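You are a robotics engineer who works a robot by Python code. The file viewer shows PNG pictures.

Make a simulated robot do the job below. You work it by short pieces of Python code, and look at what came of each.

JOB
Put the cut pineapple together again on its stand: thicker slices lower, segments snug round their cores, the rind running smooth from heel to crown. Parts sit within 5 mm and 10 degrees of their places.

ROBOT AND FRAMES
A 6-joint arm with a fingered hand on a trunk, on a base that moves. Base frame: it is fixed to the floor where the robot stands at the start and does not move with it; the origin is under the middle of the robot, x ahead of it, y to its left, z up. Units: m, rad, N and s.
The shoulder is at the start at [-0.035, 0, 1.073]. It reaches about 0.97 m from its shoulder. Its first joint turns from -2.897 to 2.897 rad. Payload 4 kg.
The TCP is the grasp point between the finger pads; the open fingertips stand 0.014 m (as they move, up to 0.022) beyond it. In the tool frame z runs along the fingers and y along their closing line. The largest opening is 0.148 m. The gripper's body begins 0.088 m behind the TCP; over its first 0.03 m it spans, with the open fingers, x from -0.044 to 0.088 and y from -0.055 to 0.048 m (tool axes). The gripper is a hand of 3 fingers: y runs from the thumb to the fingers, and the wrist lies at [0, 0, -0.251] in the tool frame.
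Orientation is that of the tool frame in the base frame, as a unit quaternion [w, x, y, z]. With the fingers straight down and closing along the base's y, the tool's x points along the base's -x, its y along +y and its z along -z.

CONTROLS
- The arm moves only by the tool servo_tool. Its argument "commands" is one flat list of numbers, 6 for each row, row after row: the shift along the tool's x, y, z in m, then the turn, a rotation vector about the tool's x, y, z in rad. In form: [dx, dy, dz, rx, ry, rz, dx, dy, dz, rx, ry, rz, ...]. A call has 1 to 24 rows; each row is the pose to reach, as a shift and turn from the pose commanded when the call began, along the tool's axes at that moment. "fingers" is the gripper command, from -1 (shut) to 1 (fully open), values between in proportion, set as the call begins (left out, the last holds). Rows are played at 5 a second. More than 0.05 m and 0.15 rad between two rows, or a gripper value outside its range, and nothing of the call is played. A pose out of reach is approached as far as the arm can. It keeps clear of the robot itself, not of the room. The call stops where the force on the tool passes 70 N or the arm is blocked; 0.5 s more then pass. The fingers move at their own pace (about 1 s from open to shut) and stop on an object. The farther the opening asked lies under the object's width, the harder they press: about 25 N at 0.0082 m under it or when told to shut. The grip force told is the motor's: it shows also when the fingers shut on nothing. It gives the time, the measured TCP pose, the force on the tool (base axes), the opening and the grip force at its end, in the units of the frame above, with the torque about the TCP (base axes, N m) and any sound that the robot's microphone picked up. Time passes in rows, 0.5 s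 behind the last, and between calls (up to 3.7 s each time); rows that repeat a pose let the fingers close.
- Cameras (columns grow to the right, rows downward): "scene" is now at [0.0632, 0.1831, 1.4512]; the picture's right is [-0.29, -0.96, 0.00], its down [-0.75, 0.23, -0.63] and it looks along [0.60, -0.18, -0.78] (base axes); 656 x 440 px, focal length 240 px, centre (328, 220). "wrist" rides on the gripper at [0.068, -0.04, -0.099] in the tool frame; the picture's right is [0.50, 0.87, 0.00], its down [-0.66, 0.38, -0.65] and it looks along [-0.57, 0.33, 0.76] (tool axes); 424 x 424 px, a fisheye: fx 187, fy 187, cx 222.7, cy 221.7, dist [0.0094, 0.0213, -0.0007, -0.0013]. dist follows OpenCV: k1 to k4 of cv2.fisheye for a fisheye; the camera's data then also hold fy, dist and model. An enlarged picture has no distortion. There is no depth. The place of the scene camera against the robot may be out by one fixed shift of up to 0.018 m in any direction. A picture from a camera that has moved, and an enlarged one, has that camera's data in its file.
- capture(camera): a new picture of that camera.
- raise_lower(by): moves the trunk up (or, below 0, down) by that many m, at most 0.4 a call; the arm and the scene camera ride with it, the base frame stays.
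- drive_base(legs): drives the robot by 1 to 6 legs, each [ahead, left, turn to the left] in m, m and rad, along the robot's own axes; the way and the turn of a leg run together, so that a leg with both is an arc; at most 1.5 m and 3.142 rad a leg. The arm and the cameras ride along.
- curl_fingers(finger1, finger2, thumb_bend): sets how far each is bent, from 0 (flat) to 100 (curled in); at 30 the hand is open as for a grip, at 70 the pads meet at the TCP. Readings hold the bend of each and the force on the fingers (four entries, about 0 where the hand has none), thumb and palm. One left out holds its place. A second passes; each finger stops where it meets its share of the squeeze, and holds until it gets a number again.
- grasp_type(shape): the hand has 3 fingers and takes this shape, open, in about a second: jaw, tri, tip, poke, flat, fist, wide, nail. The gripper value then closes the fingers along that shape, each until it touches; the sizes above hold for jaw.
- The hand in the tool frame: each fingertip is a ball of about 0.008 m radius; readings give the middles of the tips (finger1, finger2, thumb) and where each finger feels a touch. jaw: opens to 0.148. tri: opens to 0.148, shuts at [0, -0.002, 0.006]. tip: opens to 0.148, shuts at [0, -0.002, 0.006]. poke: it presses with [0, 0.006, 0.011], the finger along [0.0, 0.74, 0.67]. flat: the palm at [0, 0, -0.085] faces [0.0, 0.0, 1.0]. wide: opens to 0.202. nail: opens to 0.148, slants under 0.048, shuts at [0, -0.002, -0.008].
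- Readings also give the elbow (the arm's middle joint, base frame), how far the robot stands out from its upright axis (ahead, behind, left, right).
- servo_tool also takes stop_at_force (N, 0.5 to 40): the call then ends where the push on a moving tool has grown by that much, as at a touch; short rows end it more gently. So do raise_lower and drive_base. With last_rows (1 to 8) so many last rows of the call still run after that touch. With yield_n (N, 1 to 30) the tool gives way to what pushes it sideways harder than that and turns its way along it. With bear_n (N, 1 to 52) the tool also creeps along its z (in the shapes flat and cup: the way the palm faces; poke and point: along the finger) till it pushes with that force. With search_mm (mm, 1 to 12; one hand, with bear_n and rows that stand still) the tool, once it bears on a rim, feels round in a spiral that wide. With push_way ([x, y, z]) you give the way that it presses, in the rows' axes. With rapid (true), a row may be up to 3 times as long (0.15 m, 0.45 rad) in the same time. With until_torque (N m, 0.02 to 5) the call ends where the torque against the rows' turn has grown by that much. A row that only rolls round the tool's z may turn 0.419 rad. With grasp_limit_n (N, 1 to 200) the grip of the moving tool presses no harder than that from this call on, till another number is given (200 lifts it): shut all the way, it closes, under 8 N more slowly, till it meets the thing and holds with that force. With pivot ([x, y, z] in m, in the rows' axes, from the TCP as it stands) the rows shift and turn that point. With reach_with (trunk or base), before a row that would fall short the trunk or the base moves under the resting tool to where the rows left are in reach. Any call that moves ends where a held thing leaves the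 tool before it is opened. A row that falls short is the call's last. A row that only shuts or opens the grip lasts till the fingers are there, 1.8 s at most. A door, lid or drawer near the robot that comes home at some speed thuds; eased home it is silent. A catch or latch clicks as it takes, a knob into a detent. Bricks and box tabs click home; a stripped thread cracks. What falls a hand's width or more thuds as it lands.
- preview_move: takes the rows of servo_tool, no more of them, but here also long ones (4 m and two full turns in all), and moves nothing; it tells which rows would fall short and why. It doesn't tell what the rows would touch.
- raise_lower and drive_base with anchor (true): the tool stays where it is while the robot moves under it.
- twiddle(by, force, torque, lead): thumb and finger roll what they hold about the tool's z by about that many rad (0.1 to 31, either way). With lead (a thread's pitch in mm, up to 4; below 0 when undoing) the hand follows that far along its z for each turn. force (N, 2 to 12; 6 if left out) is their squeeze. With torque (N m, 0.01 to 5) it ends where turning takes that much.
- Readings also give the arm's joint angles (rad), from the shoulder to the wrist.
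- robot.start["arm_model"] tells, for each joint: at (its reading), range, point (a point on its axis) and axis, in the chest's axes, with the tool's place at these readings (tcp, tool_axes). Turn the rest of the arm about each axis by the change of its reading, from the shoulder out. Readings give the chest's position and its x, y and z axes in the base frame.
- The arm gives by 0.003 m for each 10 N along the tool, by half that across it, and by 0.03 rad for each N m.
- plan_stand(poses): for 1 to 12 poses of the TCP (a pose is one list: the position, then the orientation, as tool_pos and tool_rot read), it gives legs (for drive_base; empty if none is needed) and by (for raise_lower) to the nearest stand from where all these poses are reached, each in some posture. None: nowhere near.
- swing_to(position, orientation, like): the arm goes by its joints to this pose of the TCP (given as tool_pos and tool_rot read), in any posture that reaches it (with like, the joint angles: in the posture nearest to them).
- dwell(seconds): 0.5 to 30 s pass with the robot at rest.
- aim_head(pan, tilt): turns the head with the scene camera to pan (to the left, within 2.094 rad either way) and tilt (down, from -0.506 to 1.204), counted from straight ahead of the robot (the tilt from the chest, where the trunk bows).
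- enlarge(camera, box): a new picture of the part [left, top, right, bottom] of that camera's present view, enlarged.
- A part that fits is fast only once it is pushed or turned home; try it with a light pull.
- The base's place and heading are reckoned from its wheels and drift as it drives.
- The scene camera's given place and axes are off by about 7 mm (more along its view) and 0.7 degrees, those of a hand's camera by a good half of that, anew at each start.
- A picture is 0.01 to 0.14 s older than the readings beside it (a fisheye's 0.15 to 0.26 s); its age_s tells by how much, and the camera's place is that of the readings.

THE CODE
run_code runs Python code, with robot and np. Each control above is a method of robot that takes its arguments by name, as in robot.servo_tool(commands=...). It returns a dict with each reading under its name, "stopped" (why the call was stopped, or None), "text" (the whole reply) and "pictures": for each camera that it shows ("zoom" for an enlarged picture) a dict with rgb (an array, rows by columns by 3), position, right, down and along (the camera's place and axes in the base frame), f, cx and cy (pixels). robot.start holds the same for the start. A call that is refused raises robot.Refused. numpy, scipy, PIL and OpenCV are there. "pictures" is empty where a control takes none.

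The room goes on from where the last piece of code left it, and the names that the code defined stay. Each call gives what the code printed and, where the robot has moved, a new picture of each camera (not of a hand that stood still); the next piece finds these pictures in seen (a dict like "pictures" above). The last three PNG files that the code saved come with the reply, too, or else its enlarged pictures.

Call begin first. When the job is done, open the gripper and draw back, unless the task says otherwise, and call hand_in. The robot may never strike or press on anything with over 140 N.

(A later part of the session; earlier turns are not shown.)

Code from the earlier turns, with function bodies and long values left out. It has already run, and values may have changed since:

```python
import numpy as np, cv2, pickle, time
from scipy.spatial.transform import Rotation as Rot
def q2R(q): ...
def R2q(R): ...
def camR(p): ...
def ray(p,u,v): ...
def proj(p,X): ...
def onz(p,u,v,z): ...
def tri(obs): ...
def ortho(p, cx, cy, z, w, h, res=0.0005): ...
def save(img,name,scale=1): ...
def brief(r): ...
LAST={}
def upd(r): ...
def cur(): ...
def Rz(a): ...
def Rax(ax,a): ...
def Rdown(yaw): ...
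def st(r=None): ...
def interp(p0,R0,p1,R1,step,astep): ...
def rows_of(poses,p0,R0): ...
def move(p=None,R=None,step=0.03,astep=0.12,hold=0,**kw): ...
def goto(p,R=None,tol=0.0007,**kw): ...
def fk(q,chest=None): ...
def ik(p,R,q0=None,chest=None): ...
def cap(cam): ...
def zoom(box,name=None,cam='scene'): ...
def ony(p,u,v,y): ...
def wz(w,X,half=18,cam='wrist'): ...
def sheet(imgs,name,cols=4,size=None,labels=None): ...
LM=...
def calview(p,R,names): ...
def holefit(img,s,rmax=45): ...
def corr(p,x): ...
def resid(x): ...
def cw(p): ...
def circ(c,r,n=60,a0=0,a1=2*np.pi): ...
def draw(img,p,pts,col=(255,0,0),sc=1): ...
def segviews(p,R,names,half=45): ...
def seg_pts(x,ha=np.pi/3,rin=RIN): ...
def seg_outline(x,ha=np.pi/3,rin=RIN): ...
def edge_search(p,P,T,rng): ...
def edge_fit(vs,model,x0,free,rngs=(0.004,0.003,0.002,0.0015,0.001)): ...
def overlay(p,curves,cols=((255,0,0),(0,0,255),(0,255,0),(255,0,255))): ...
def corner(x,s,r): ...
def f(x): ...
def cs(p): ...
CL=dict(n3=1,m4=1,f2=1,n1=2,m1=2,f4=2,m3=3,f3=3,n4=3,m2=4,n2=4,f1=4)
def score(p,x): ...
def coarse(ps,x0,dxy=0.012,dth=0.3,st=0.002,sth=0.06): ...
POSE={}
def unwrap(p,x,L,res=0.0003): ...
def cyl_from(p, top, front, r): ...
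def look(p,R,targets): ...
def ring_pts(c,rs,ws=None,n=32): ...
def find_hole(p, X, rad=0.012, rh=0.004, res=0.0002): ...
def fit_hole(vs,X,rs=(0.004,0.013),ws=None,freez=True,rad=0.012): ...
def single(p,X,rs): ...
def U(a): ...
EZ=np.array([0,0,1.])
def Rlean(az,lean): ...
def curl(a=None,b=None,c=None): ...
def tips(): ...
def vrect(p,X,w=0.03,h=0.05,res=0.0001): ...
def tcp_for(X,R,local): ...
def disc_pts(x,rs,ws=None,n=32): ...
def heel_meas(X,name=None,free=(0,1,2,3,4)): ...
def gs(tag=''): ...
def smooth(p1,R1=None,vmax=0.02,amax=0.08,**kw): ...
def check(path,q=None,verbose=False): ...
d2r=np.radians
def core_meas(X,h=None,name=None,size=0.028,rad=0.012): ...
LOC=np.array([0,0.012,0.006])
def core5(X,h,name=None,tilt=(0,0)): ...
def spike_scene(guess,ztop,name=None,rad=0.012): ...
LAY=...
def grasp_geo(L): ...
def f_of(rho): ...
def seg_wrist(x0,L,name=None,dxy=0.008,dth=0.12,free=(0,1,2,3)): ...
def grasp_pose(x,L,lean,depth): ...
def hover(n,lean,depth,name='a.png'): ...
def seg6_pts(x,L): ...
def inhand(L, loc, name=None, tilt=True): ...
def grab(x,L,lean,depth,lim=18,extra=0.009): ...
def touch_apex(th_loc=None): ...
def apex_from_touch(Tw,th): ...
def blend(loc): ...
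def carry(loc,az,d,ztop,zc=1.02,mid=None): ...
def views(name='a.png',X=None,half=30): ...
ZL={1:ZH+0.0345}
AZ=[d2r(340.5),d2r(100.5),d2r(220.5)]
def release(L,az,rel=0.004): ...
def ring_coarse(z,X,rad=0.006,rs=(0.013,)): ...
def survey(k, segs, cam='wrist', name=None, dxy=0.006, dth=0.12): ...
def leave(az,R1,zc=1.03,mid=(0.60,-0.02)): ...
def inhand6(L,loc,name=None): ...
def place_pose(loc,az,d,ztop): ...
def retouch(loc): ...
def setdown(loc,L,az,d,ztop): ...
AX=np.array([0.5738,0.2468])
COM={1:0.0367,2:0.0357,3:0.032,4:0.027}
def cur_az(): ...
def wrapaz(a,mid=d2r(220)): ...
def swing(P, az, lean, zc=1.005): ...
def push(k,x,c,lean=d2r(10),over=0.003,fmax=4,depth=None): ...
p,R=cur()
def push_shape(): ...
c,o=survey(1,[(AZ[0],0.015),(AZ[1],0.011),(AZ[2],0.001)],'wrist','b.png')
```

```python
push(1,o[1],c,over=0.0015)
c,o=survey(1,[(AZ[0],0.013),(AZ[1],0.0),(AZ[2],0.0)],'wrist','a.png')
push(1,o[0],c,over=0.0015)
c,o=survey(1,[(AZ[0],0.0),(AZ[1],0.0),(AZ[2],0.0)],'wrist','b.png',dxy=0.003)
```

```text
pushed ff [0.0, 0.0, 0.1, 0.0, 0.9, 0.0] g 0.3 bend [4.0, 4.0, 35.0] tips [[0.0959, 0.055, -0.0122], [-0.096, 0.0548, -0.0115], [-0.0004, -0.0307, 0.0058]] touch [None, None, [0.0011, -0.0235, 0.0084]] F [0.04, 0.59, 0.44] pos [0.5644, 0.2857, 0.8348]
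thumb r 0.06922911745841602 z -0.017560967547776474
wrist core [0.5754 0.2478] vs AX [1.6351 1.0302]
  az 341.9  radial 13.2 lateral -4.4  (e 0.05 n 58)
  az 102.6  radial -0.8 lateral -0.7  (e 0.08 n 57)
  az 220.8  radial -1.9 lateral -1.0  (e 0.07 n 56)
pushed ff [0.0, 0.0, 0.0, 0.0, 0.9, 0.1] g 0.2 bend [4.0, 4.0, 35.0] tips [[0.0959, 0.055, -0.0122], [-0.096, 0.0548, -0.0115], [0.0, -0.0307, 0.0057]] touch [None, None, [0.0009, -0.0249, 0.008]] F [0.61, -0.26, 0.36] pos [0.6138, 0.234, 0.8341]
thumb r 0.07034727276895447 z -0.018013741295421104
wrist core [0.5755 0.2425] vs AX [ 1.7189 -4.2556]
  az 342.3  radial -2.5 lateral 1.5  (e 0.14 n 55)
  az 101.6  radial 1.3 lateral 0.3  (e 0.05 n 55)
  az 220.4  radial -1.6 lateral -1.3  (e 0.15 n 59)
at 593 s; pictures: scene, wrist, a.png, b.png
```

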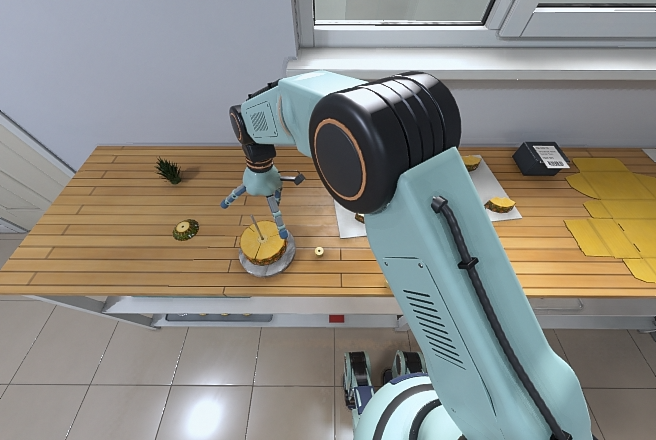

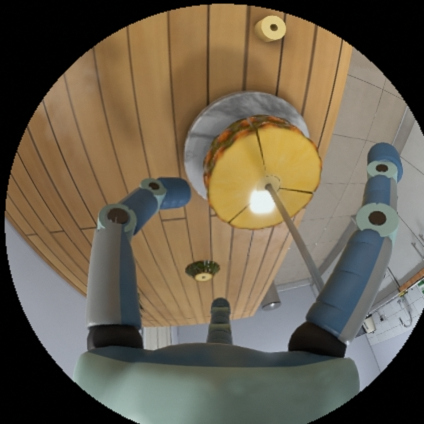

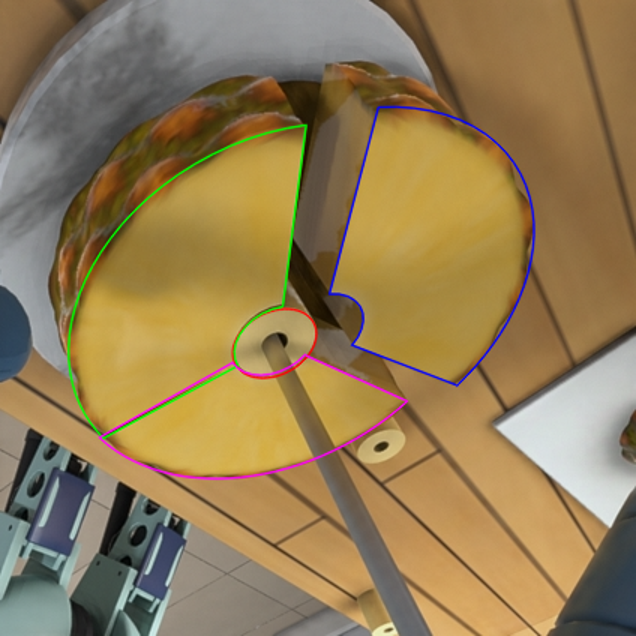

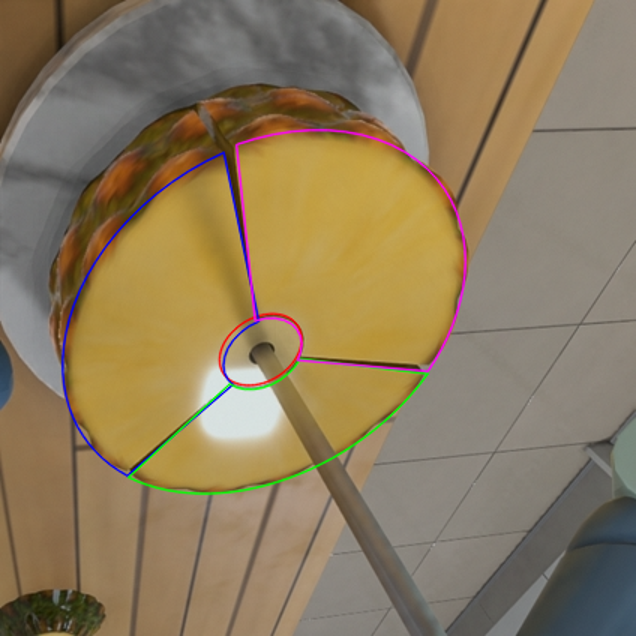

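```python
w=cw(cap('wrist')); z=cw(wz(w,np.r_[AX,ZL[1]],32)); save(z['rgb'],'b.png',1.5)
RC=Rlean(d2r(250),d2r(25))
leave(AZ[0],RC,mid=(0.52,0.0))
move(hold=5,fingers=f_of(0.019)); curl(52,52,None); gs()
zs=views('c.png',np.r_[AX,0.83],22)
CB=LM['B']+[0.001,0.001,0]; bk=U(d2r(250))
check([(tcp_for(CB,RC,LOC)+[0,0,0.05],RC),(tcp_for(CB,RC,LOC),RC),(np.r_[AX,1.03],RC),(np.r_[AX,0.87],RC)])
P=tcp_for(CB-[0,0,0.008],RC,LOC)+0.012*bk+[0,0,0.045]
smooth(P+[0,0,0.03],RC,0.035); goto(P,RC,tol=0.002)
x,z=core_meas(CB,0.031,'a.png'); print(tips())
```

```text
ff [0.0, 0.0, 0.0, 0.0, 0.0, 0.0] g 0.1 bend [52.0, 52.0, 64.0] tips [[0.035, 0.0203, 0.006], [-0.0346, 0.0208, 0.0064], [0.0003, -0.0183, 0.0067]] touch None F [-0.04, -0.09, -0.24] pos [0.5237, 0.0017, 1.0325]
to [ 0.4201 -0.1107  0.8399] err 0.0000 J6 0.52..0.91 elbow 2.08..2.51 J5 1.20 J7 -2.79..-1.96
to [ 0.4201 -0.1107  0.7899] err 0.0071 J6 0.48..0.50 elbow 2.47..2.51 J5 1.39 J7 -3.00..-2.95
to [0.5738 0.2468 1.03  ] err 0.0000 J6 0.41..0.67 elbow 1.76..2.50 J5 0.27 J7 -2.99..-0.88
to [0.5738 0.2468 0.87  ] err 0.0000 J6 0.34..0.61 elbow 1.80..1.88 J5 0.59 J7 -1.26..-0.92
core [ 0.4266 -0.0948  0.7906] 0.071 64 local [-0.0014  0.0109  0.044 ]
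[[ 0.3898 -0.0894  0.829 ]
 [ 0.4566 -0.1132  0.8288]
 [ 0.4106 -0.1338  0.8121]]
at 607 s; pictures: scene, wrist, b.png, c.png, a.png
```

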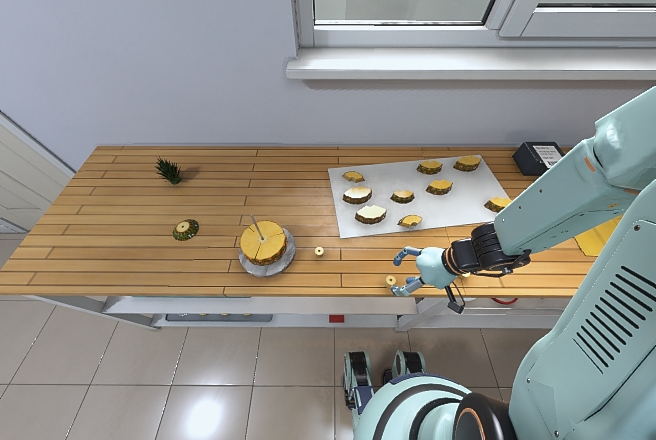

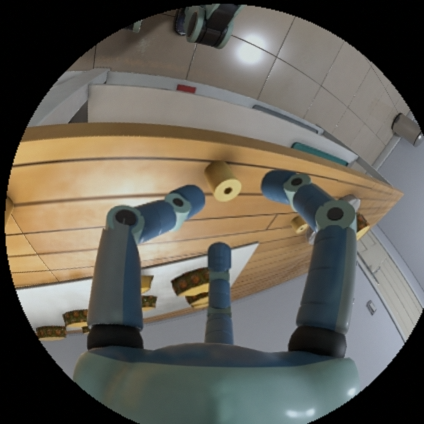

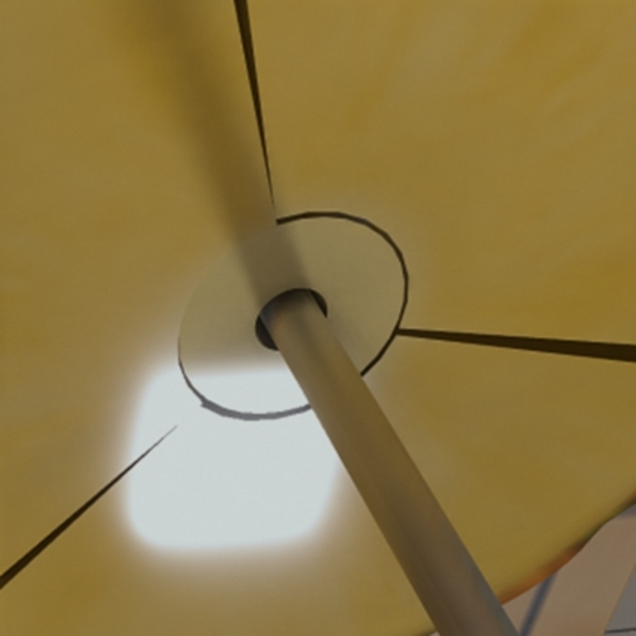

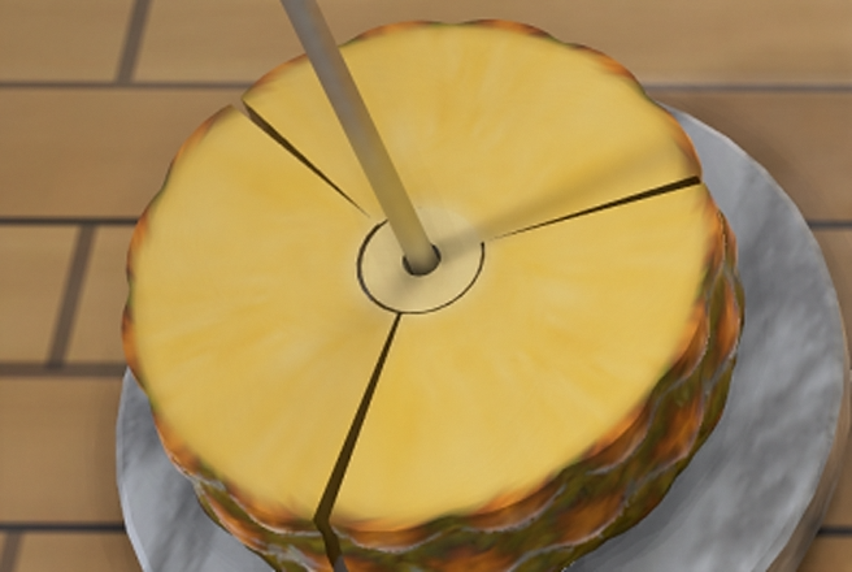

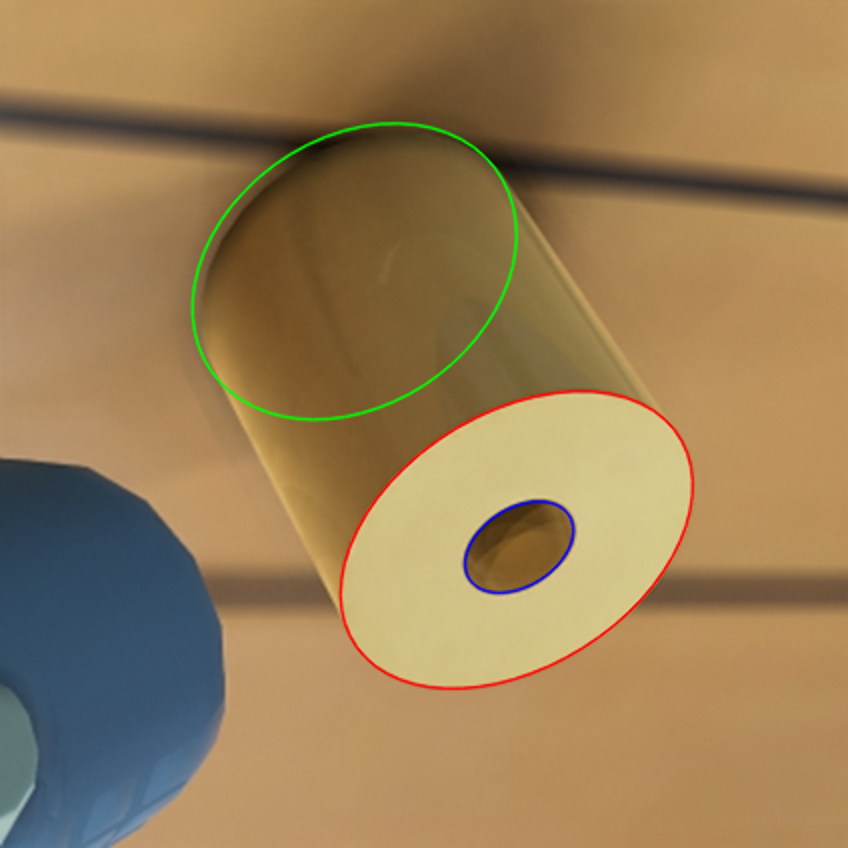

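```python
CB=x.copy()
for a in (270,290,110,90,70):
    Rr=Rlean(d2r(a),d2r(25)); P=tcp_for(CB-[0,0,0.007],Rr,LOC)
    q0=np.array([0,0.3,0,2.2,0.8*np.sign(a-180),0.7,np.clip(-d2r(a-180)*1.3,-2.8,2.8)])
    print(a,ik(P,Rr,q0),ik(P+[0,0,0.06],Rr,q0)[0])
```

```text
270 (array([ 0.2401,  0.5116,  0.    ,  2.3639,  1.0516,  0.5174, -2.9697]), np.float64(2.439864877001986e-07)) [ 0.2471  0.3275  0.      2.3862  0.8399  0.6146 -2.7273]
290 (array([ 0.1837,  0.5378,  0.    ,  2.251 ,  0.7038,  0.5909, -2.9035]), np.float64(3.36169736493327e-10)) [ 0.1885  0.3703  0.      2.2719  0.5854  0.7096 -2.7606]
110 (array([-0.4869,  0.4889,  0.    ,  2.4675, -1.4424,  0.5088,  3.002 ]), np.float64(0.011117321643986445)) [-0.51    0.2944  0.      2.5218 -1.2454  0.5482  2.7924]
90 (array([-0.4711,  0.5224,  0.    ,  2.3721, -1.1165,  0.5435,  3.002 ]), np.float64(0.0007457085599926221)) [-0.4855  0.3376  0.      2.3965 -0.9057  0.6331  2.7649]
70 (array([-0.4184,  0.547 ,  0.    ,  2.26  , -0.7788,  0.6075,  2.9497]), np.float64(1.9881374210471708e-07)) [-0.4293  0.3786  0.      2.2809 -0.6494  0.722   2.7985]
at 607 s; pictures: none, as the robot has not moved
```

```python
def pick_core_lean(C,h,az,lean=d2r(25)):
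    R=Rlean(az,lean); bk=U(az)
    P=tcp_for(C-[0,0,0.008],R,LOC)+0.012*bk+[0,0,0.045]
    smooth(P,R,0.02,0.08); goto(P,R,tol=0.002)
    x,z=core_meas(C,h)
    PG=tcp_for(x-[0,0,0.0065],R,LOC)
    r=move(PG+0.010*bk+[0,0,0.003],R,step=0.008,stop_at_force=3,grasp_limit_n=16)
    if r['stopped']: st(); return
    r=goto(PG,R,step=0.004); st(); print(tips())
    x,z=core_meas(x,h)
    r=curl(75,75,None); gs('pinch')
    p,R_=cur(); lc=R_.T@(x-p)
    r=smooth(p+[0,0,0.03],R,0.01); gs('lift')
    p,R_=cur(); return core5(p+R_@(lc+[0,-0.003,0]),h,'a.png')
lc,la=pick_core_lean(CB,0.030,d2r(288))
```

```text
core [ 0.426  -0.0954  0.7906] 0.061 64 local [0.0005 0.0074 0.0423]
stop: None pos [0.4292, -0.1076, 0.7846] q [-0.033, -0.15, 0.965, 0.214] F [0.2, -0.2, 0.8] T [0.02, 0.01, -0.01] w 0.038 g 0.0 ff [0.0, 0.0, 0.0, 0.0, 0.0, 0.0] J [0.19, 0.532, 0.0, 2.269, 0.744, 0.579, -2.911] base [0.1478, -0.0941, -0.132]
[[ 0.3895 -0.0983  0.7877]
 [ 0.4569 -0.0764  0.7875]
 [ 0.4331 -0.1208  0.7708]]
core [ 0.4249 -0.0962  0.79  ] 0.046 64 local [0.0006 0.0133 0.0002]
pinch ff [4.3, 4.6, 0.0, 0.0, 0.0, 0.0] g 4.9 bend [64.0, 63.0, 64.0] tips [[0.0178, 0.0093, 0.0061], [-0.0183, 0.0087, 0.0064], [0.0003, -0.0183, 0.0067]] touch [[0.0125, 0.007, 0.0064], [-0.0128, 0.0098, 0.0067], None] F [-0.08, 0.1, 1.99] pos [0.4292, -0.1075, 0.7848]
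lift ff [4.2, 4.2, 0.0, 0.1, 0.0, 0.0] g 4.7 bend [64.0, 63.0, 64.0] tips [[0.0178, 0.0093, 0.0061], [-0.0183, 0.0087, 0.0064], [0.0003, -0.0183, 0.0067]] touch [[0.012, 0.0068, 0.0061], [-0.0122, 0.01, 0.0071], None] F [-0.07, 0.06, -0.1] pos [0.4286, -0.107, 0.8144]
core [ 0.4276 -0.0963  0.8168] tilt [0.294  2.0263] 0.029 96 local [-0.0023  0.0105  0.0023] axis local [-0.0311  0.4084 -0.9123]
at 622 s; pictures: scene, wrist, a.png
```

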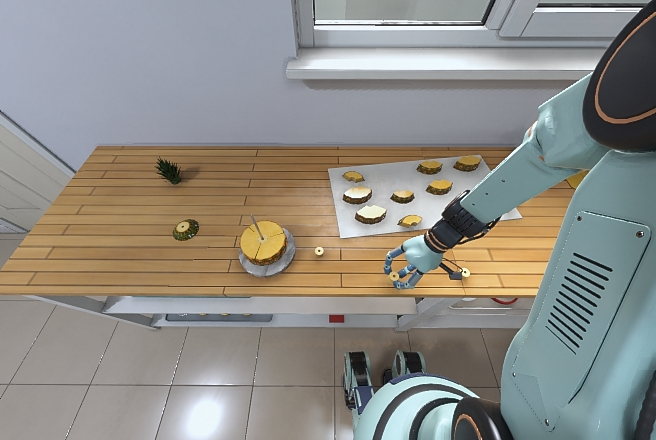

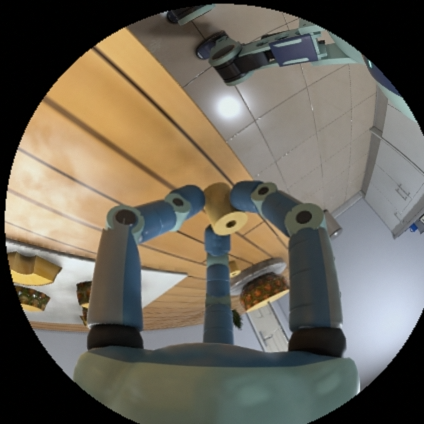

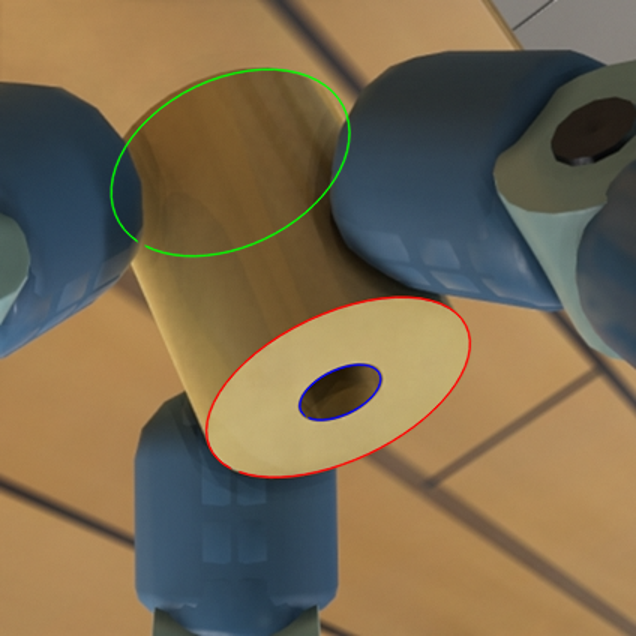

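```python
def find_tip(z,X,rad=0.007,res=0.0001):
    o=ortho(z,X[0],X[1],X[2],2*rad+0.004,2*rad+0.004,res).astype(np.float32)
    b=cv2.GaussianBlur(o[...,2]-0.5*o[...,0],(0,0),6); N=b.shape[0]; m=20; b[:m]=b[-m:]=-999; b[:,:m]=b[:,-m:]=-999
    v,u=np.unravel_index(np.argmax(b),b.shape)
    return np.array([X[0]-(v-N/2)*res,X[1]-(u-N/2)*res,X[2]])
def tip_meas(name='b.png'):
    robot.dwell(seconds=0.5); X=np.r_[AX,0.9624]
    w=cw(cap('wrist')); z=cw(wz(w,X,22)); t=find_tip(z,X)
    S=cs(cap('scene')); zs=cs(wz(S,X,18,'scene')); ts=find_tip(zs,X)
    print('tip wrist',t,'scene',ts)
    sheet([overlay(z,[circ(t,0.0012),circ(t-[0,0,0.007],0.003)]),overlay(zs,[circ(ts,0.0012),circ(ts-[0,0,0.007],0.003)])],name,2)
    return t,ts
def R_upright(R,la):
    a=R@la; v=np.cross(a,EZ); return Rot.from_rotvec(v).as_matrix()@R
RP=R_upright(Rlean(d2r(280),d2r(25)),la)
p,R=cur(); smooth(p+[0.03,0.03,0.12],R,0.03)
smooth(tcp_for(np.r_[AX,1.02]+0.04*U(d2r(280)),RP,lc),RP,0.035,0.1); gs()
p,R=cur(); lc,la=core5(p+R@lc,0.030,'a.png')
t,ts=tip_meas()
```

```text
ff [4.1, 4.2, 0.1, 0.0, 0.0, 0.0] g 4.8 bend [64.0, 63.0, 64.0] tips [[0.0178, 0.0093, 0.0061], [-0.0183, 0.0087, 0.0064], [0.0003, -0.0183, 0.0067]] touch [[0.0121, 0.0068, 0.0073], [-0.011, 0.0095, 0.0068], None] F [0.08, 0.09, 0.12] pos [0.5796, 0.1979, 1.0177]
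core [0.5794 0.2078 1.0203] tilt [0.0856 0.2861] 0.026 96 local [-0.0016  0.01    0.0017] axis local [-0.0321  0.4057 -0.9134]
tip wrist [0.5808 0.2538 0.9624] scene [0.5731 0.2453 0.9624]
at 629 s; pictures: scene, wrist, a.png, b.png
```

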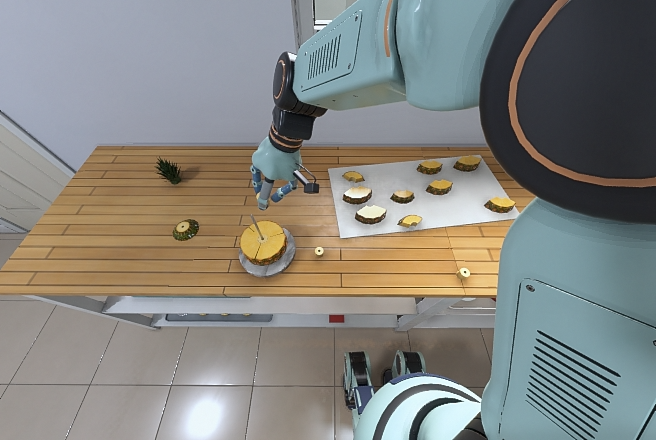

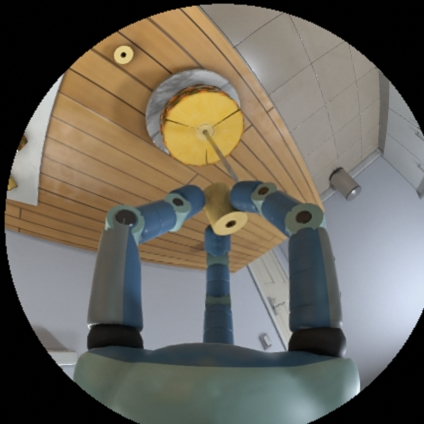

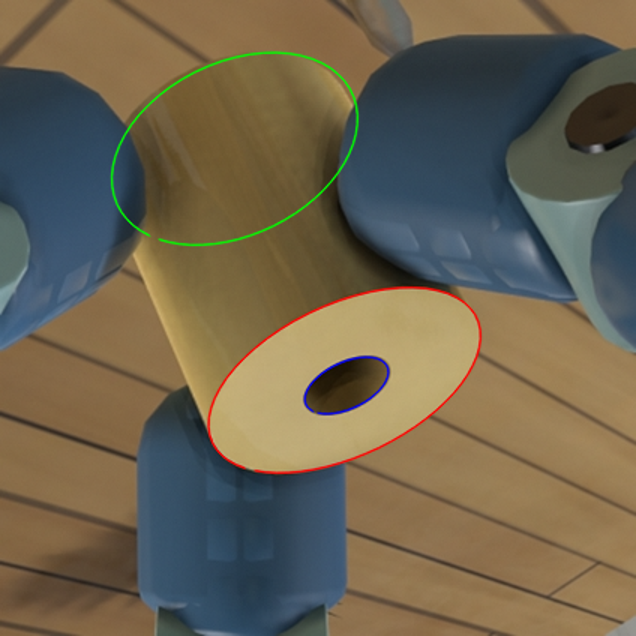

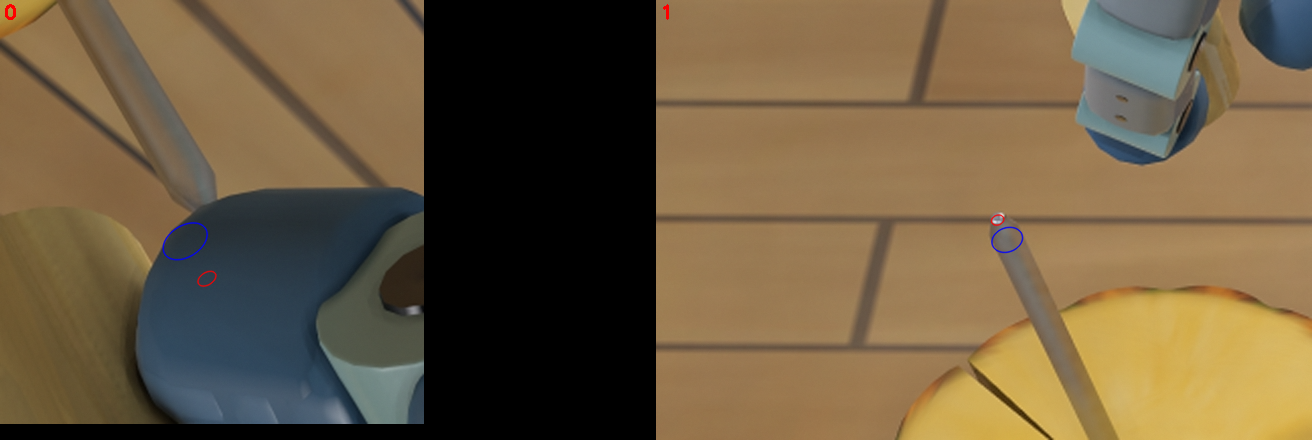

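```python
goto(tcp_for(np.r_[AX,1.035]+0.025*U(d2r(280)),RP,lc),RP,step=0.01,tol=0.002)
t,ts=tip_meas()
```

```text
tip wrist [0.5745 0.2469 0.9624] scene [0.5732 0.2454 0.9624]
at 632 s; pictures: scene, wrist, b.png
```

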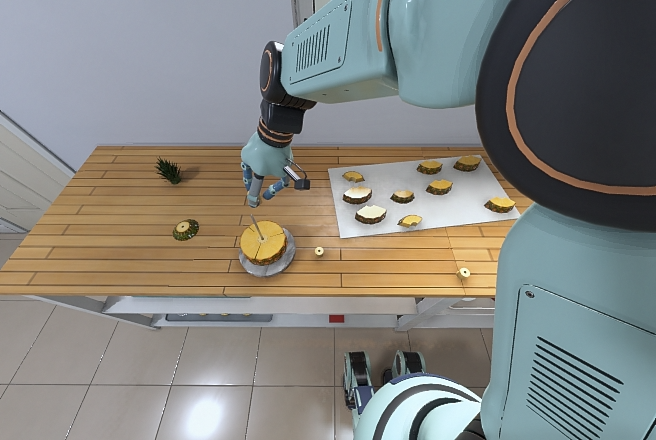

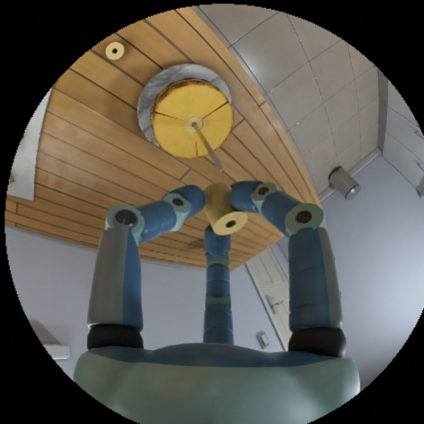

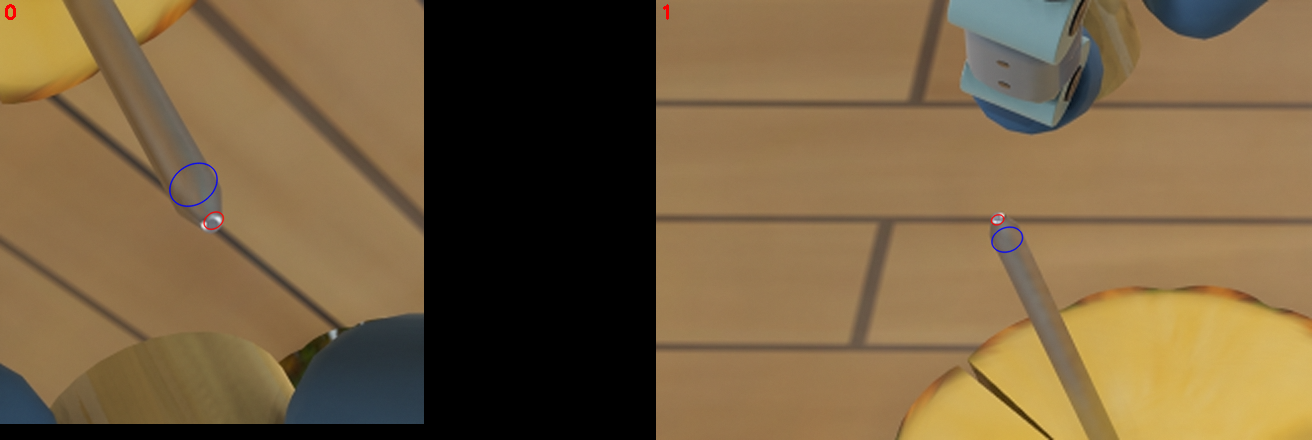

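```python
def thread(lc,la,h,tip,R,zbase):
    lb=lc-h*la
    goto(tcp_for(tip+[0,0,0.006],R,lb),R,step=0.01,tol=0.0005); gs('over')
    p,R_=cur(); print('err',(p+R_@lb-tip)*1000)
    r=move(p-[0,0,0.006+h],R,step=0.002,stop_at_force=2); gs('in')
    p,R_=cur(); print('bottom',p+R_@lb)
    if r['stopped']: return False
    r=move(tcp_for(np.r_[tip[:2],zbase+0.008],R,lb),R,step=0.005,stop_at_force=2.5)
    if r['stopped']: gs('stuck'); return False
    p,R_=cur(); r=move(p-[0,0,0.016],R,step=0.0012,stop_at_force=1.5); gs('seat'); p,R_=cur(); print('bottom',p+R_@lb,zbase)
    return True
lc=np.array([-0.0008,0.0094,0.0005]); t=np.array([0.5745,0.2469,0.9624])
ok=thread(lc,la,0.030,t,RP,ZL[1])
w=cw(cap('wrist')); p,R=cur(); z2=cw(wz(w,p+R@lc,50)); save(z2['rgb'],'b.png',1.5)
```

```text
over ff [4.2, 4.3, 0.1, 0.1, 0.0, 0.0] g 4.0 bend [64.0, 63.0, 64.0] tips [[0.0178, 0.0093, 0.0061], [-0.0183, 0.0087, 0.0064], [0.0003, -0.0183, 0.0067]] touch [[0.0118, 0.0068, 0.0054], [-0.0115, 0.0082, 0.007], None] F [0.15, 0.23, -0.23] pos [0.5756, 0.236, 0.9929]
err [ 0.0536 -2.1386  3.8834]
in ff [4.3, 4.1, 0.0, 0.0, 0.0, 0.0] g 3.7 bend [64.0, 63.0, 64.0] tips [[0.0178, 0.0093, 0.0061], [-0.0183, 0.0087, 0.0064], [0.0003, -0.0183, 0.0067]] touch [[0.011, 0.0069, 0.0059], [-0.0116, 0.0088, 0.007], None] F [-0.05, 0.04, -0.48] pos [0.5751, 0.237, 0.9573]
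bottom [0.5743 0.2459 0.9307]
STOPPED: stopped in row 12: the force on the tool changed by as much as was asked; the commanded pose now lies on the row's line, as far along as the tool got
seat ff [4.7, 4.5, 0.1, 0.0, 0.0, 0.0] g 4.6 bend [64.0, 63.0, 64.0] tips [[0.0178, 0.0093, 0.0061], [-0.0183, 0.0087, 0.0064], [0.0003, -0.0183, 0.0067]] touch [[0.0115, 0.007, 0.0058], [-0.0124, 0.0088, 0.0063], None] F [-0.08, 0.0, 1.12] pos [0.5761, 0.2378, 0.8647]
bottom [0.5752 0.2465 0.838 ] 0.8412999999999999
at 647 s; pictures: scene, wrist, b.png
```

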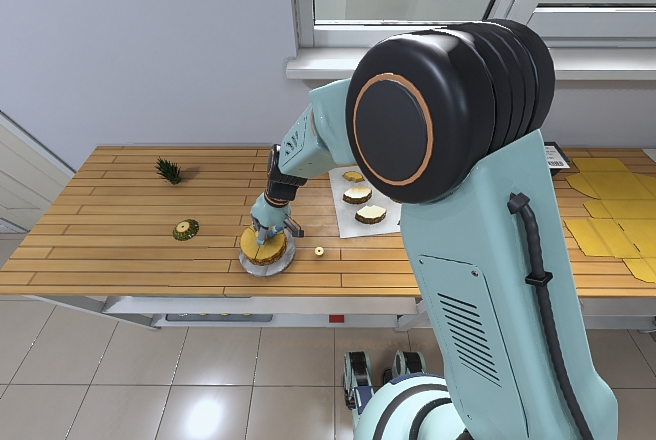

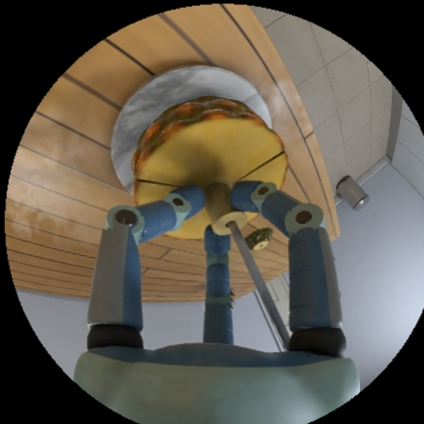

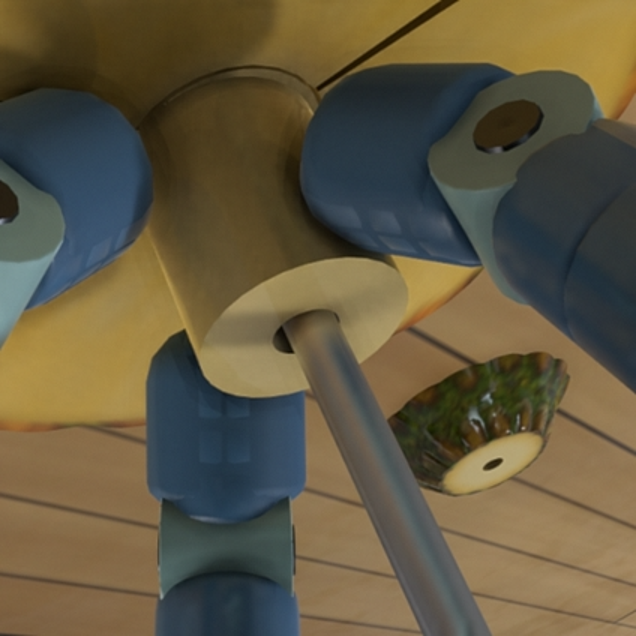

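```python
curl(50,50,None); upd(robot.dwell(seconds=0.5))
p,R=cur(); r=move(p+0.05*U(d2r(280))+[0,0,0.025],RP,step=0.008,stop_at_force=3); st()
p,R=cur(); move(p+0.04*U(d2r(280))+[0,0,0.05],RP,fingers=1,hold=3)
for k,h in zip((1,2,3,4),(0.034,0.030,0.026,0.0225)): LAY[k]['h']=h
ZL={1:0.840,2:0.870,3:0.896,4:0.9185}
AX=np.array([0.5742,0.2465])
c,o=survey(2,[],'wrist')
smooth([0.60,0.0,0.97],Rlean(d2r(200),d2r(8)),0.04,0.12)
L=LAY[2]
for n in POSE:
    if n not in('m4',): POSE[n][:2]+=[0.002,0.003]
xs=hover('n1',d2r(8),0.012); print(POSE['n1'])
loc=grab(xs,L,d2r(8),0.012,lim=14)
loc=inhand6(L,loc,'c.png')
```

```text
stop: None pos [0.586, 0.187, 0.8908] q [-0.003, -0.088, 0.974, 0.21] F [0.3, -0.7, -0.4] T [0.02, 0.0, 0.0] w 0.0416 g 0.1 ff [0.1, 0.0, 0.0, 0.0, 0.0, 0.0] J [-0.492, 0.51, 0.0, 1.773, 0.545, 0.679, -1.822] base [0.1478, -0.0941, -0.132]
wrist core [0.5735 0.2467] vs AX [-0.7405  0.2273]
to [ 0.6561 -0.0952  0.8889] err 0.0000 J6 0.60..0.68 elbow 1.79..1.90 J5 -0.04 J7 -0.09..0.06
to [ 0.6561 -0.0952  0.7889] err 0.0000 J6 0.41..0.55 elbow 1.79..1.80 J5 -0.06 J7 0.06..0.07
seg [ 0.6877 -0.0959  3.1127  0.795 ] deg 178.3 0.045 59
[ 0.6879 -0.0962  3.1105  0.795   0.0583]
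closed ff [9.9, 9.2, 0.0, 0.0, 12.1, 0.1] g 14.2 bend [55.0, 56.0, 55.0] tips [[0.031, 0.0178, 0.0051], [-0.0291, 0.0179, 0.0053], [0.0004, -0.035, 0.0057]] touch [[0.0281, 0.0134, 0.005], [-0.0278, 0.0122, 0.004], [0.0013, -0.0295, 0.0075]] F [-0.18, -0.2, 0.25] pos [0.6556, -0.0951, 0.7892]
lifted ff [10.2, 9.4, 0.0, 0.0, 13.1, 0.0] g 14.3 bend [55.0, 57.0, 55.0] tips [[0.0317, 0.017, 0.0047], [-0.0291, 0.0179, 0.0053], [0.0004, -0.035, 0.0057]] touch [[0.0281, 0.0123, 0.006], [-0.0264, 0.0121, 0.0038], [0.0007, -0.0295, 0.0066]] F [0.34, 0.3, -0.88] pos [0.6546, -0.0947, 0.8208]
vision [-0.0039  0.0311  0.0012] touch [-0.001   0.0298 -0.0018] dth -2.0 tilt roll 3.4 pitch 1.1 0.041 57
at 673 s; pictures: scene, wrist, a.png, c.png
```

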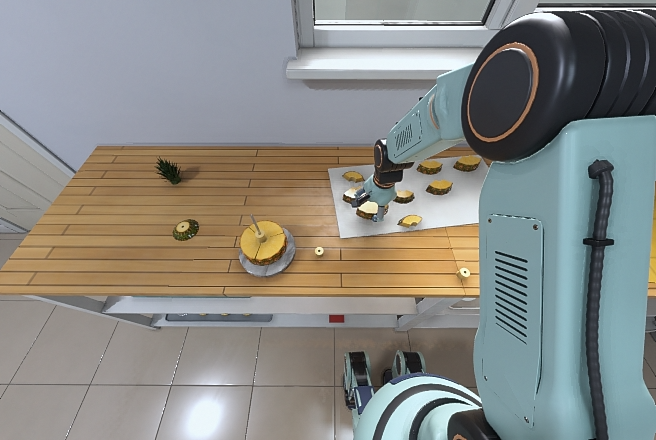

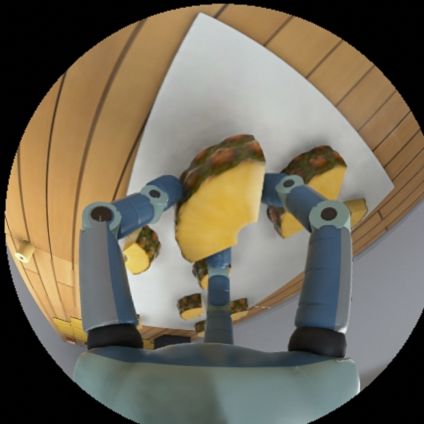

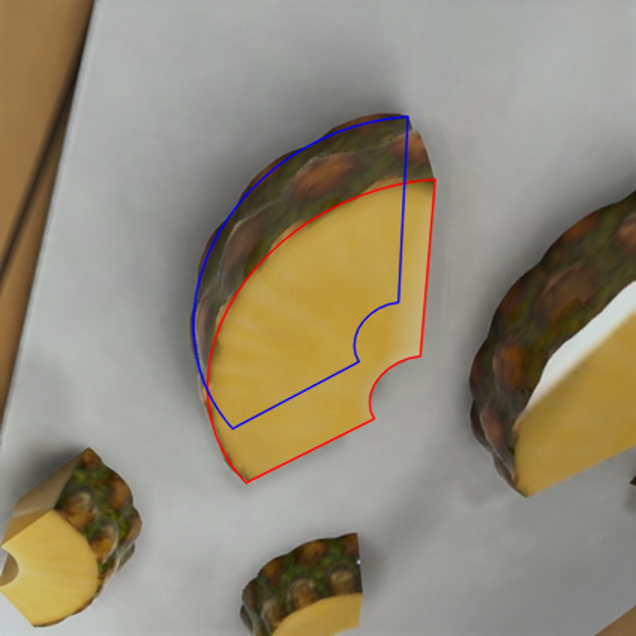

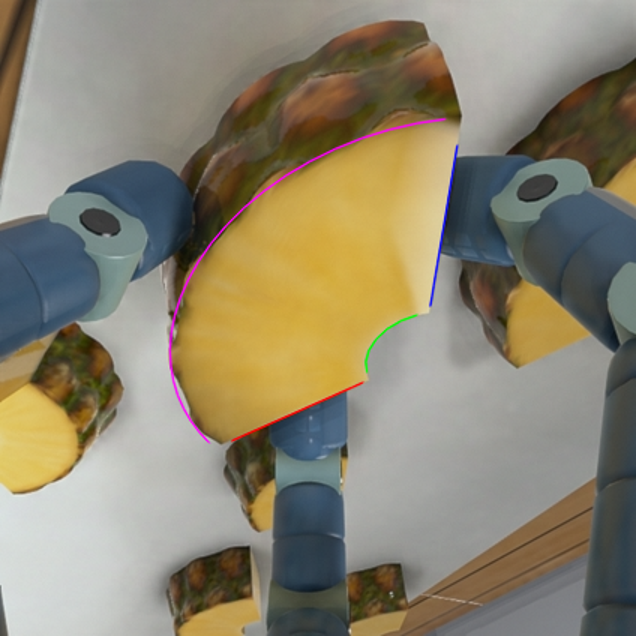

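```python
def untilt(loc,keep=0.4):
    p,R=cur(); Rs=R@loc[1]; th=np.arctan2(Rs[1,0],Rs[0,0]); d=Rot.from_matrix(Rs@Rz(-th)).as_rotvec()
    return (loc[0],R.T@Rot.from_rotvec(d*keep).as_matrix()@Rz(th))
AZ=[d2r(341.5),d2r(101),d2r(221)]
def put(k,loc,i,D,others,mid=None,zc=1.03,rel=0.0045):
    L=LAY[k]
    r=carry(loc,AZ[i],D,ZL[k],mid=mid,zc=zc)
    if r['stopped']: print('carry stopped'); views('a.png'); return None
    loc,dz=setdown(loc,L,AZ[i],D,ZL[k])
    if abs(dz)>0.004: print('height off'); views('a.png'); return None
    r=release(L,AZ[i],rel)
    if r['stopped']: return None
    return survey(k,others+[(AZ[i],D[0]-0.001)],'wrist','b.png')
loc=untilt(loc)
res=put(2,loc,0,(0.016,0.002),[])
```

```text
to [ 0.6261 -0.0943  0.9   ] err 0.0000 J6 0.50..0.58 elbow 1.84..1.89 J5 -0.04 J7 0.05..0.06
to [ 0.6  -0.02  1.03] err 0.0000 J6 0.61..1.05 elbow 1.72..1.89 J5 0.10 J7 -1.51..-0.11
to [0.6349 0.2282 1.03  ] err 0.0000 J6 1.08..1.45 elbow 1.01..1.67 J5 -0.02 J7 -2.30..-1.59
to [0.6349 0.2282 0.9143] err 0.0000 J6 1.19..1.38 elbow 1.07..1.17 J5 -0.02 J7 -2.31..-2.30
to [0.6178 0.2339 0.8643] err 0.0000 J6 1.06..1.13 elbow 1.22..1.27 J5 -0.02 J7 -2.30..-2.29
above ff [9.9, 7.9, 0.0, 0.0, 14.6, 0.0] g 13.7 bend [56.0, 57.0, 54.0] tips [[0.0305, 0.0152, 0.0051], [-0.03, 0.0135, 0.0051], [-0.0002, -0.0374, 0.0059]] touch [[0.0284, 0.0109, 0.0045], [-0.0268, 0.0099, 0.0054], [0.001, -0.0325, 0.0075]] F [-0.03, 0.27, -1.11] pos [0.6177, 0.2343, 0.8695]
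retouch shift mm [ 1.4372 -0.345 ]
pre ff [9.9, 7.9, 0.0, 0.0, 14.6, 0.1] g 13.7 bend [56.0, 57.0, 54.0] tips [[0.0305, 0.0152, 0.0051], [-0.03, 0.0135, 0.0051], [-0.0002, -0.0374, 0.0059]] touch [[0.0274, 0.01, 0.0051], [-0.0271, 0.0096, 0.0055], [-0.0002, -0.0325, 0.0075]] F [0.22, 0.03, -0.96] pos [0.6153, 0.2343, 0.8676]
STOPPED: stopped in row 5: the force on the tool changed by as much as was asked; the commanded pose now lies on the row's line, as far along as the tool got
down ff [10.4, 8.2, 0.1, 0.0, 14.8, 0.1] g 14.0 bend [56.0, 57.0, 54.0] tips [[0.0306, 0.0151, 0.0047], [-0.0293, 0.0152, 0.0048], [0.0001, -0.0367, 0.0051]] touch [[0.0284, 0.0109, 0.0054], [-0.027, 0.0099, 0.0046], [0.0004, -0.0322, 0.0067]] F [0.02, -0.28, -0.06] pos [0.6165, 0.2342, 0.8652]
apex z 0.0007872396085545352 radial/lateral 0.016137506428935498 0.0020154446692699124
released ff [0.1, 0.0, 0.1, 0.0, 0.1, 0.0] g 0.0 bend [52.0, 52.0, 52.0] tips [[0.0362, 0.0202, 0.0058], [-0.0357, 0.0198, 0.0046], [0.0001, -0.0404, 0.0054]] touch None F [0.5, 0.06, -0.17] pos [0.6165, 0.2341, 0.865]
wrist core [0.5752 0.2469] vs AX [0.9856 0.3574]
  az 342.7  radial 14.0 lateral -2.2  (e 0.07 n 57)
at 703 s; pictures: scene, wrist, b.png
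```

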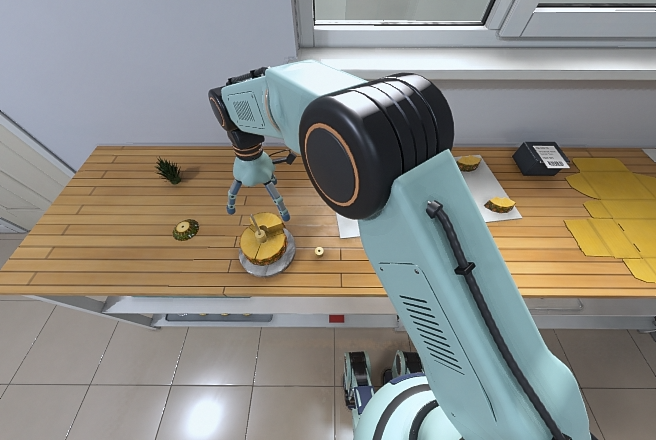

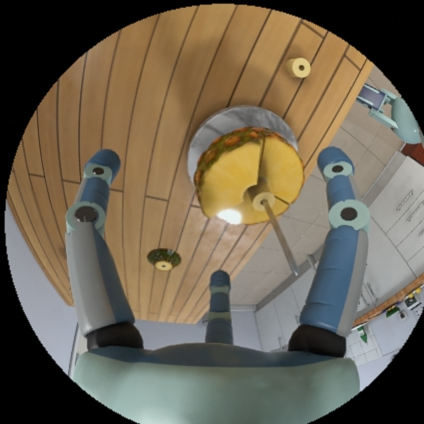

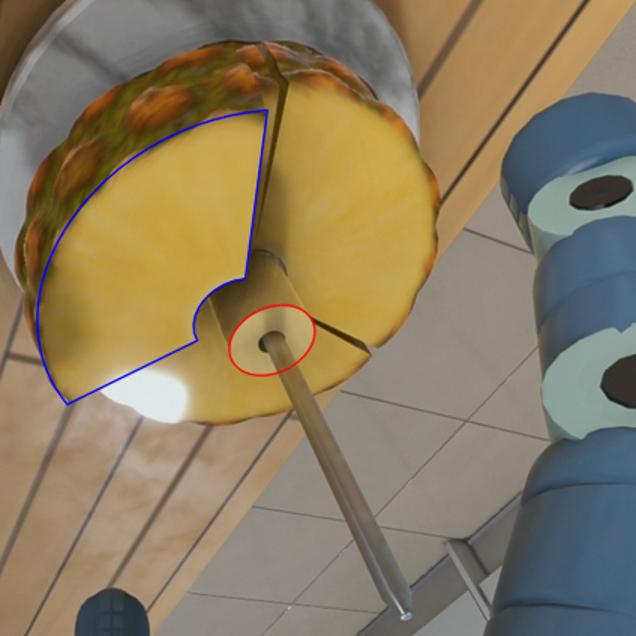

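```python
def fetch(n,lean,depth,az_from,lim=14,mid=(0.60,-0.02)):
    L=LAY[CL[n]]
    if az_from is not None: leave(az_from,Rlean(POSE[n][2],0),mid=mid)
    xs=hover(n,lean,depth); print('moved by',(xs[:2]-POSE[n][:2])*1000)
    loc=grab(xs,L,lean,depth,lim=lim)
    if loc is None: return None
    return untilt(inhand6(L,loc,'c.png'))
loc=fetch('m1',d2r(8),0.012,AZ[0])
res=put(2,loc,1,(0.018,0.002),[(AZ[0],0.014)],mid=[0.56,0.08,1.03])
```

```text
to [ 0.7427 -0.0678  0.8889] err 0.0000 J6 0.79..1.06 elbow 1.41..1.65 J5 -0.04 J7 -0.93..0.02
to [ 0.7427 -0.0678  0.7889] err 0.0000 J6 0.62..0.74 elbow 1.42..1.42 J5 -0.05 J7 0.02..0.03
seg [ 0.7748 -0.0652  3.1899  0.795 ] deg 182.8 0.038 58
moved by [0.3839 1.371 ]
closed ff [9.4, 10.4, 0.1, 0.1, 12.8, 0.0] g 14.4 bend [56.0, 56.0, 55.0] tips [[0.0289, 0.017, 0.0051], [-0.0302, 0.0175, 0.0054], [-0.0009, -0.0361, 0.0053]] touch [[0.0259, 0.0118, 0.0034], [-0.0284, 0.0136, 0.0041], [-0.0008, -0.0314, 0.0074]] F [0.14, 0.02, -0.11] pos [0.7428, -0.0637, 0.7882]
lifted ff [9.4, 10.4, 0.0, 0.0, 13.5, 0.0] g 14.0 bend [57.0, 56.0, 54.0] tips [[0.0286, 0.0152, 0.0058], [-0.0301, 0.0173, 0.0053], [-0.0009, -0.0361, 0.0053]] touch [[0.0261, 0.0113, 0.0044], [-0.0279, 0.0115, 0.0051], [-0.0016, -0.031, 0.0062]] F [-0.13, -0.04, -1.03] pos [0.7411, -0.0655, 0.8173]
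vision [-0.0063  0.0322 -0.0024] touch [-0.0045  0.0293 -0.0028] dth -2.5 tilt roll 1.9 pitch 1.2 0.046 58
to [ 0.7082 -0.0665  0.9   ] err 0.0000 J6 0.68..0.73 elbow 1.48..1.56 J5 -0.04 J7 0.02..0.02
to [0.56 0.08 1.03] err 0.0000 J6 0.73..0.97 elbow 1.62..1.83 J5 -0.26 J7 0.16..1.32
to [0.5632 0.3104 1.03  ] err 0.0000 J6 1.01..1.36 elbow 1.14..1.77 J5 -0.26 J7 1.46..2.22
to [0.5632 0.3104 0.9134] err 0.0000 J6 1.11..1.29 elbow 1.19..1.29 J5 -0.28 J7 2.24..2.27
to [0.5666 0.2927 0.8634] err 0.0000 J6 0.99..1.05 elbow 1.33..1.36 J5 -0.30 J7 2.27..2.27
above ff [7.9, 9.4, 0.0, 0.0, 14.4, 0.1] g 13.6 bend [57.0, 56.0, 54.0] tips [[0.0294, 0.0132, 0.0061], [-0.0303, 0.0151, 0.0054], [-0.0002, -0.037, 0.0059]] touch [[0.0274, 0.0103, 0.0051], [-0.0287, 0.0115, 0.0058], [-0.0011, -0.0321, 0.0068]] F [-0.22, 0.07, -1.31] pos [0.5679, 0.2921, 0.8689]
retouch shift mm [0.4828 1.0961]
pre ff [8.0, 9.5, 0.0, 0.0, 14.5, 0.1] g 13.7 bend [57.0, 56.0, 54.0] tips [[0.0294, 0.0132, 0.0061], [-0.0303, 0.0151, 0.0054], [-0.0002, -0.037, 0.0059]] touch [[0.0265, 0.01, 0.0049], [-0.0276, 0.0112, 0.0048], [-0.0015, -0.0323, 0.0067]] F [0.2, -0.12, -1.33] pos [0.5666, 0.2913, 0.8693]
STOPPED: stopped in row 8: the force on the tool changed by as much as was asked; the commanded pose now lies on the row's line, as far along as the tool got
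down ff [8.2, 9.8, 0.1, 0.1, 15.0, 0.0] g 13.6 bend [57.0, 56.0, 54.0] tips [[0.0294, 0.0132, 0.0061], [-0.03, 0.0159, 0.0057], [-0.0002, -0.037, 0.0059]] touch [[0.0265, 0.0102, 0.0049], [-0.0282, 0.0108, 0.0051], [-0.0013, -0.0317, 0.0071]] F [0.02, -0.41, 0.13] pos [0.5666, 0.2909, 0.8637]
apex z 0.0002510930194605798 radial/lateral 0.017222196286156767 0.001839141273681517
released ff [0.0, 0.0, 0.1, 0.1, 0.2, 0.0] g 0.1 bend [52.0, 52.0, 52.0] tips [[0.0365, 0.0202, 0.0061], [-0.0356, 0.02, 0.0045], [0.0, -0.0414, 0.0056]] touch None F [-0.29, -0.08, -0.32] pos [0.5666, 0.291, 0.8636]
wrist core [0.5744 0.2466] vs AX [0.1622 0.1313]
  az 343.0  radial 13.9 lateral -2.5  (e 0.05 n 59)
  az 104.0  radial 14.1 lateral -1.4  (e 0.05 n 51)
at 753 s; pictures: scene, wrist, a.png, c.png, b.png
```

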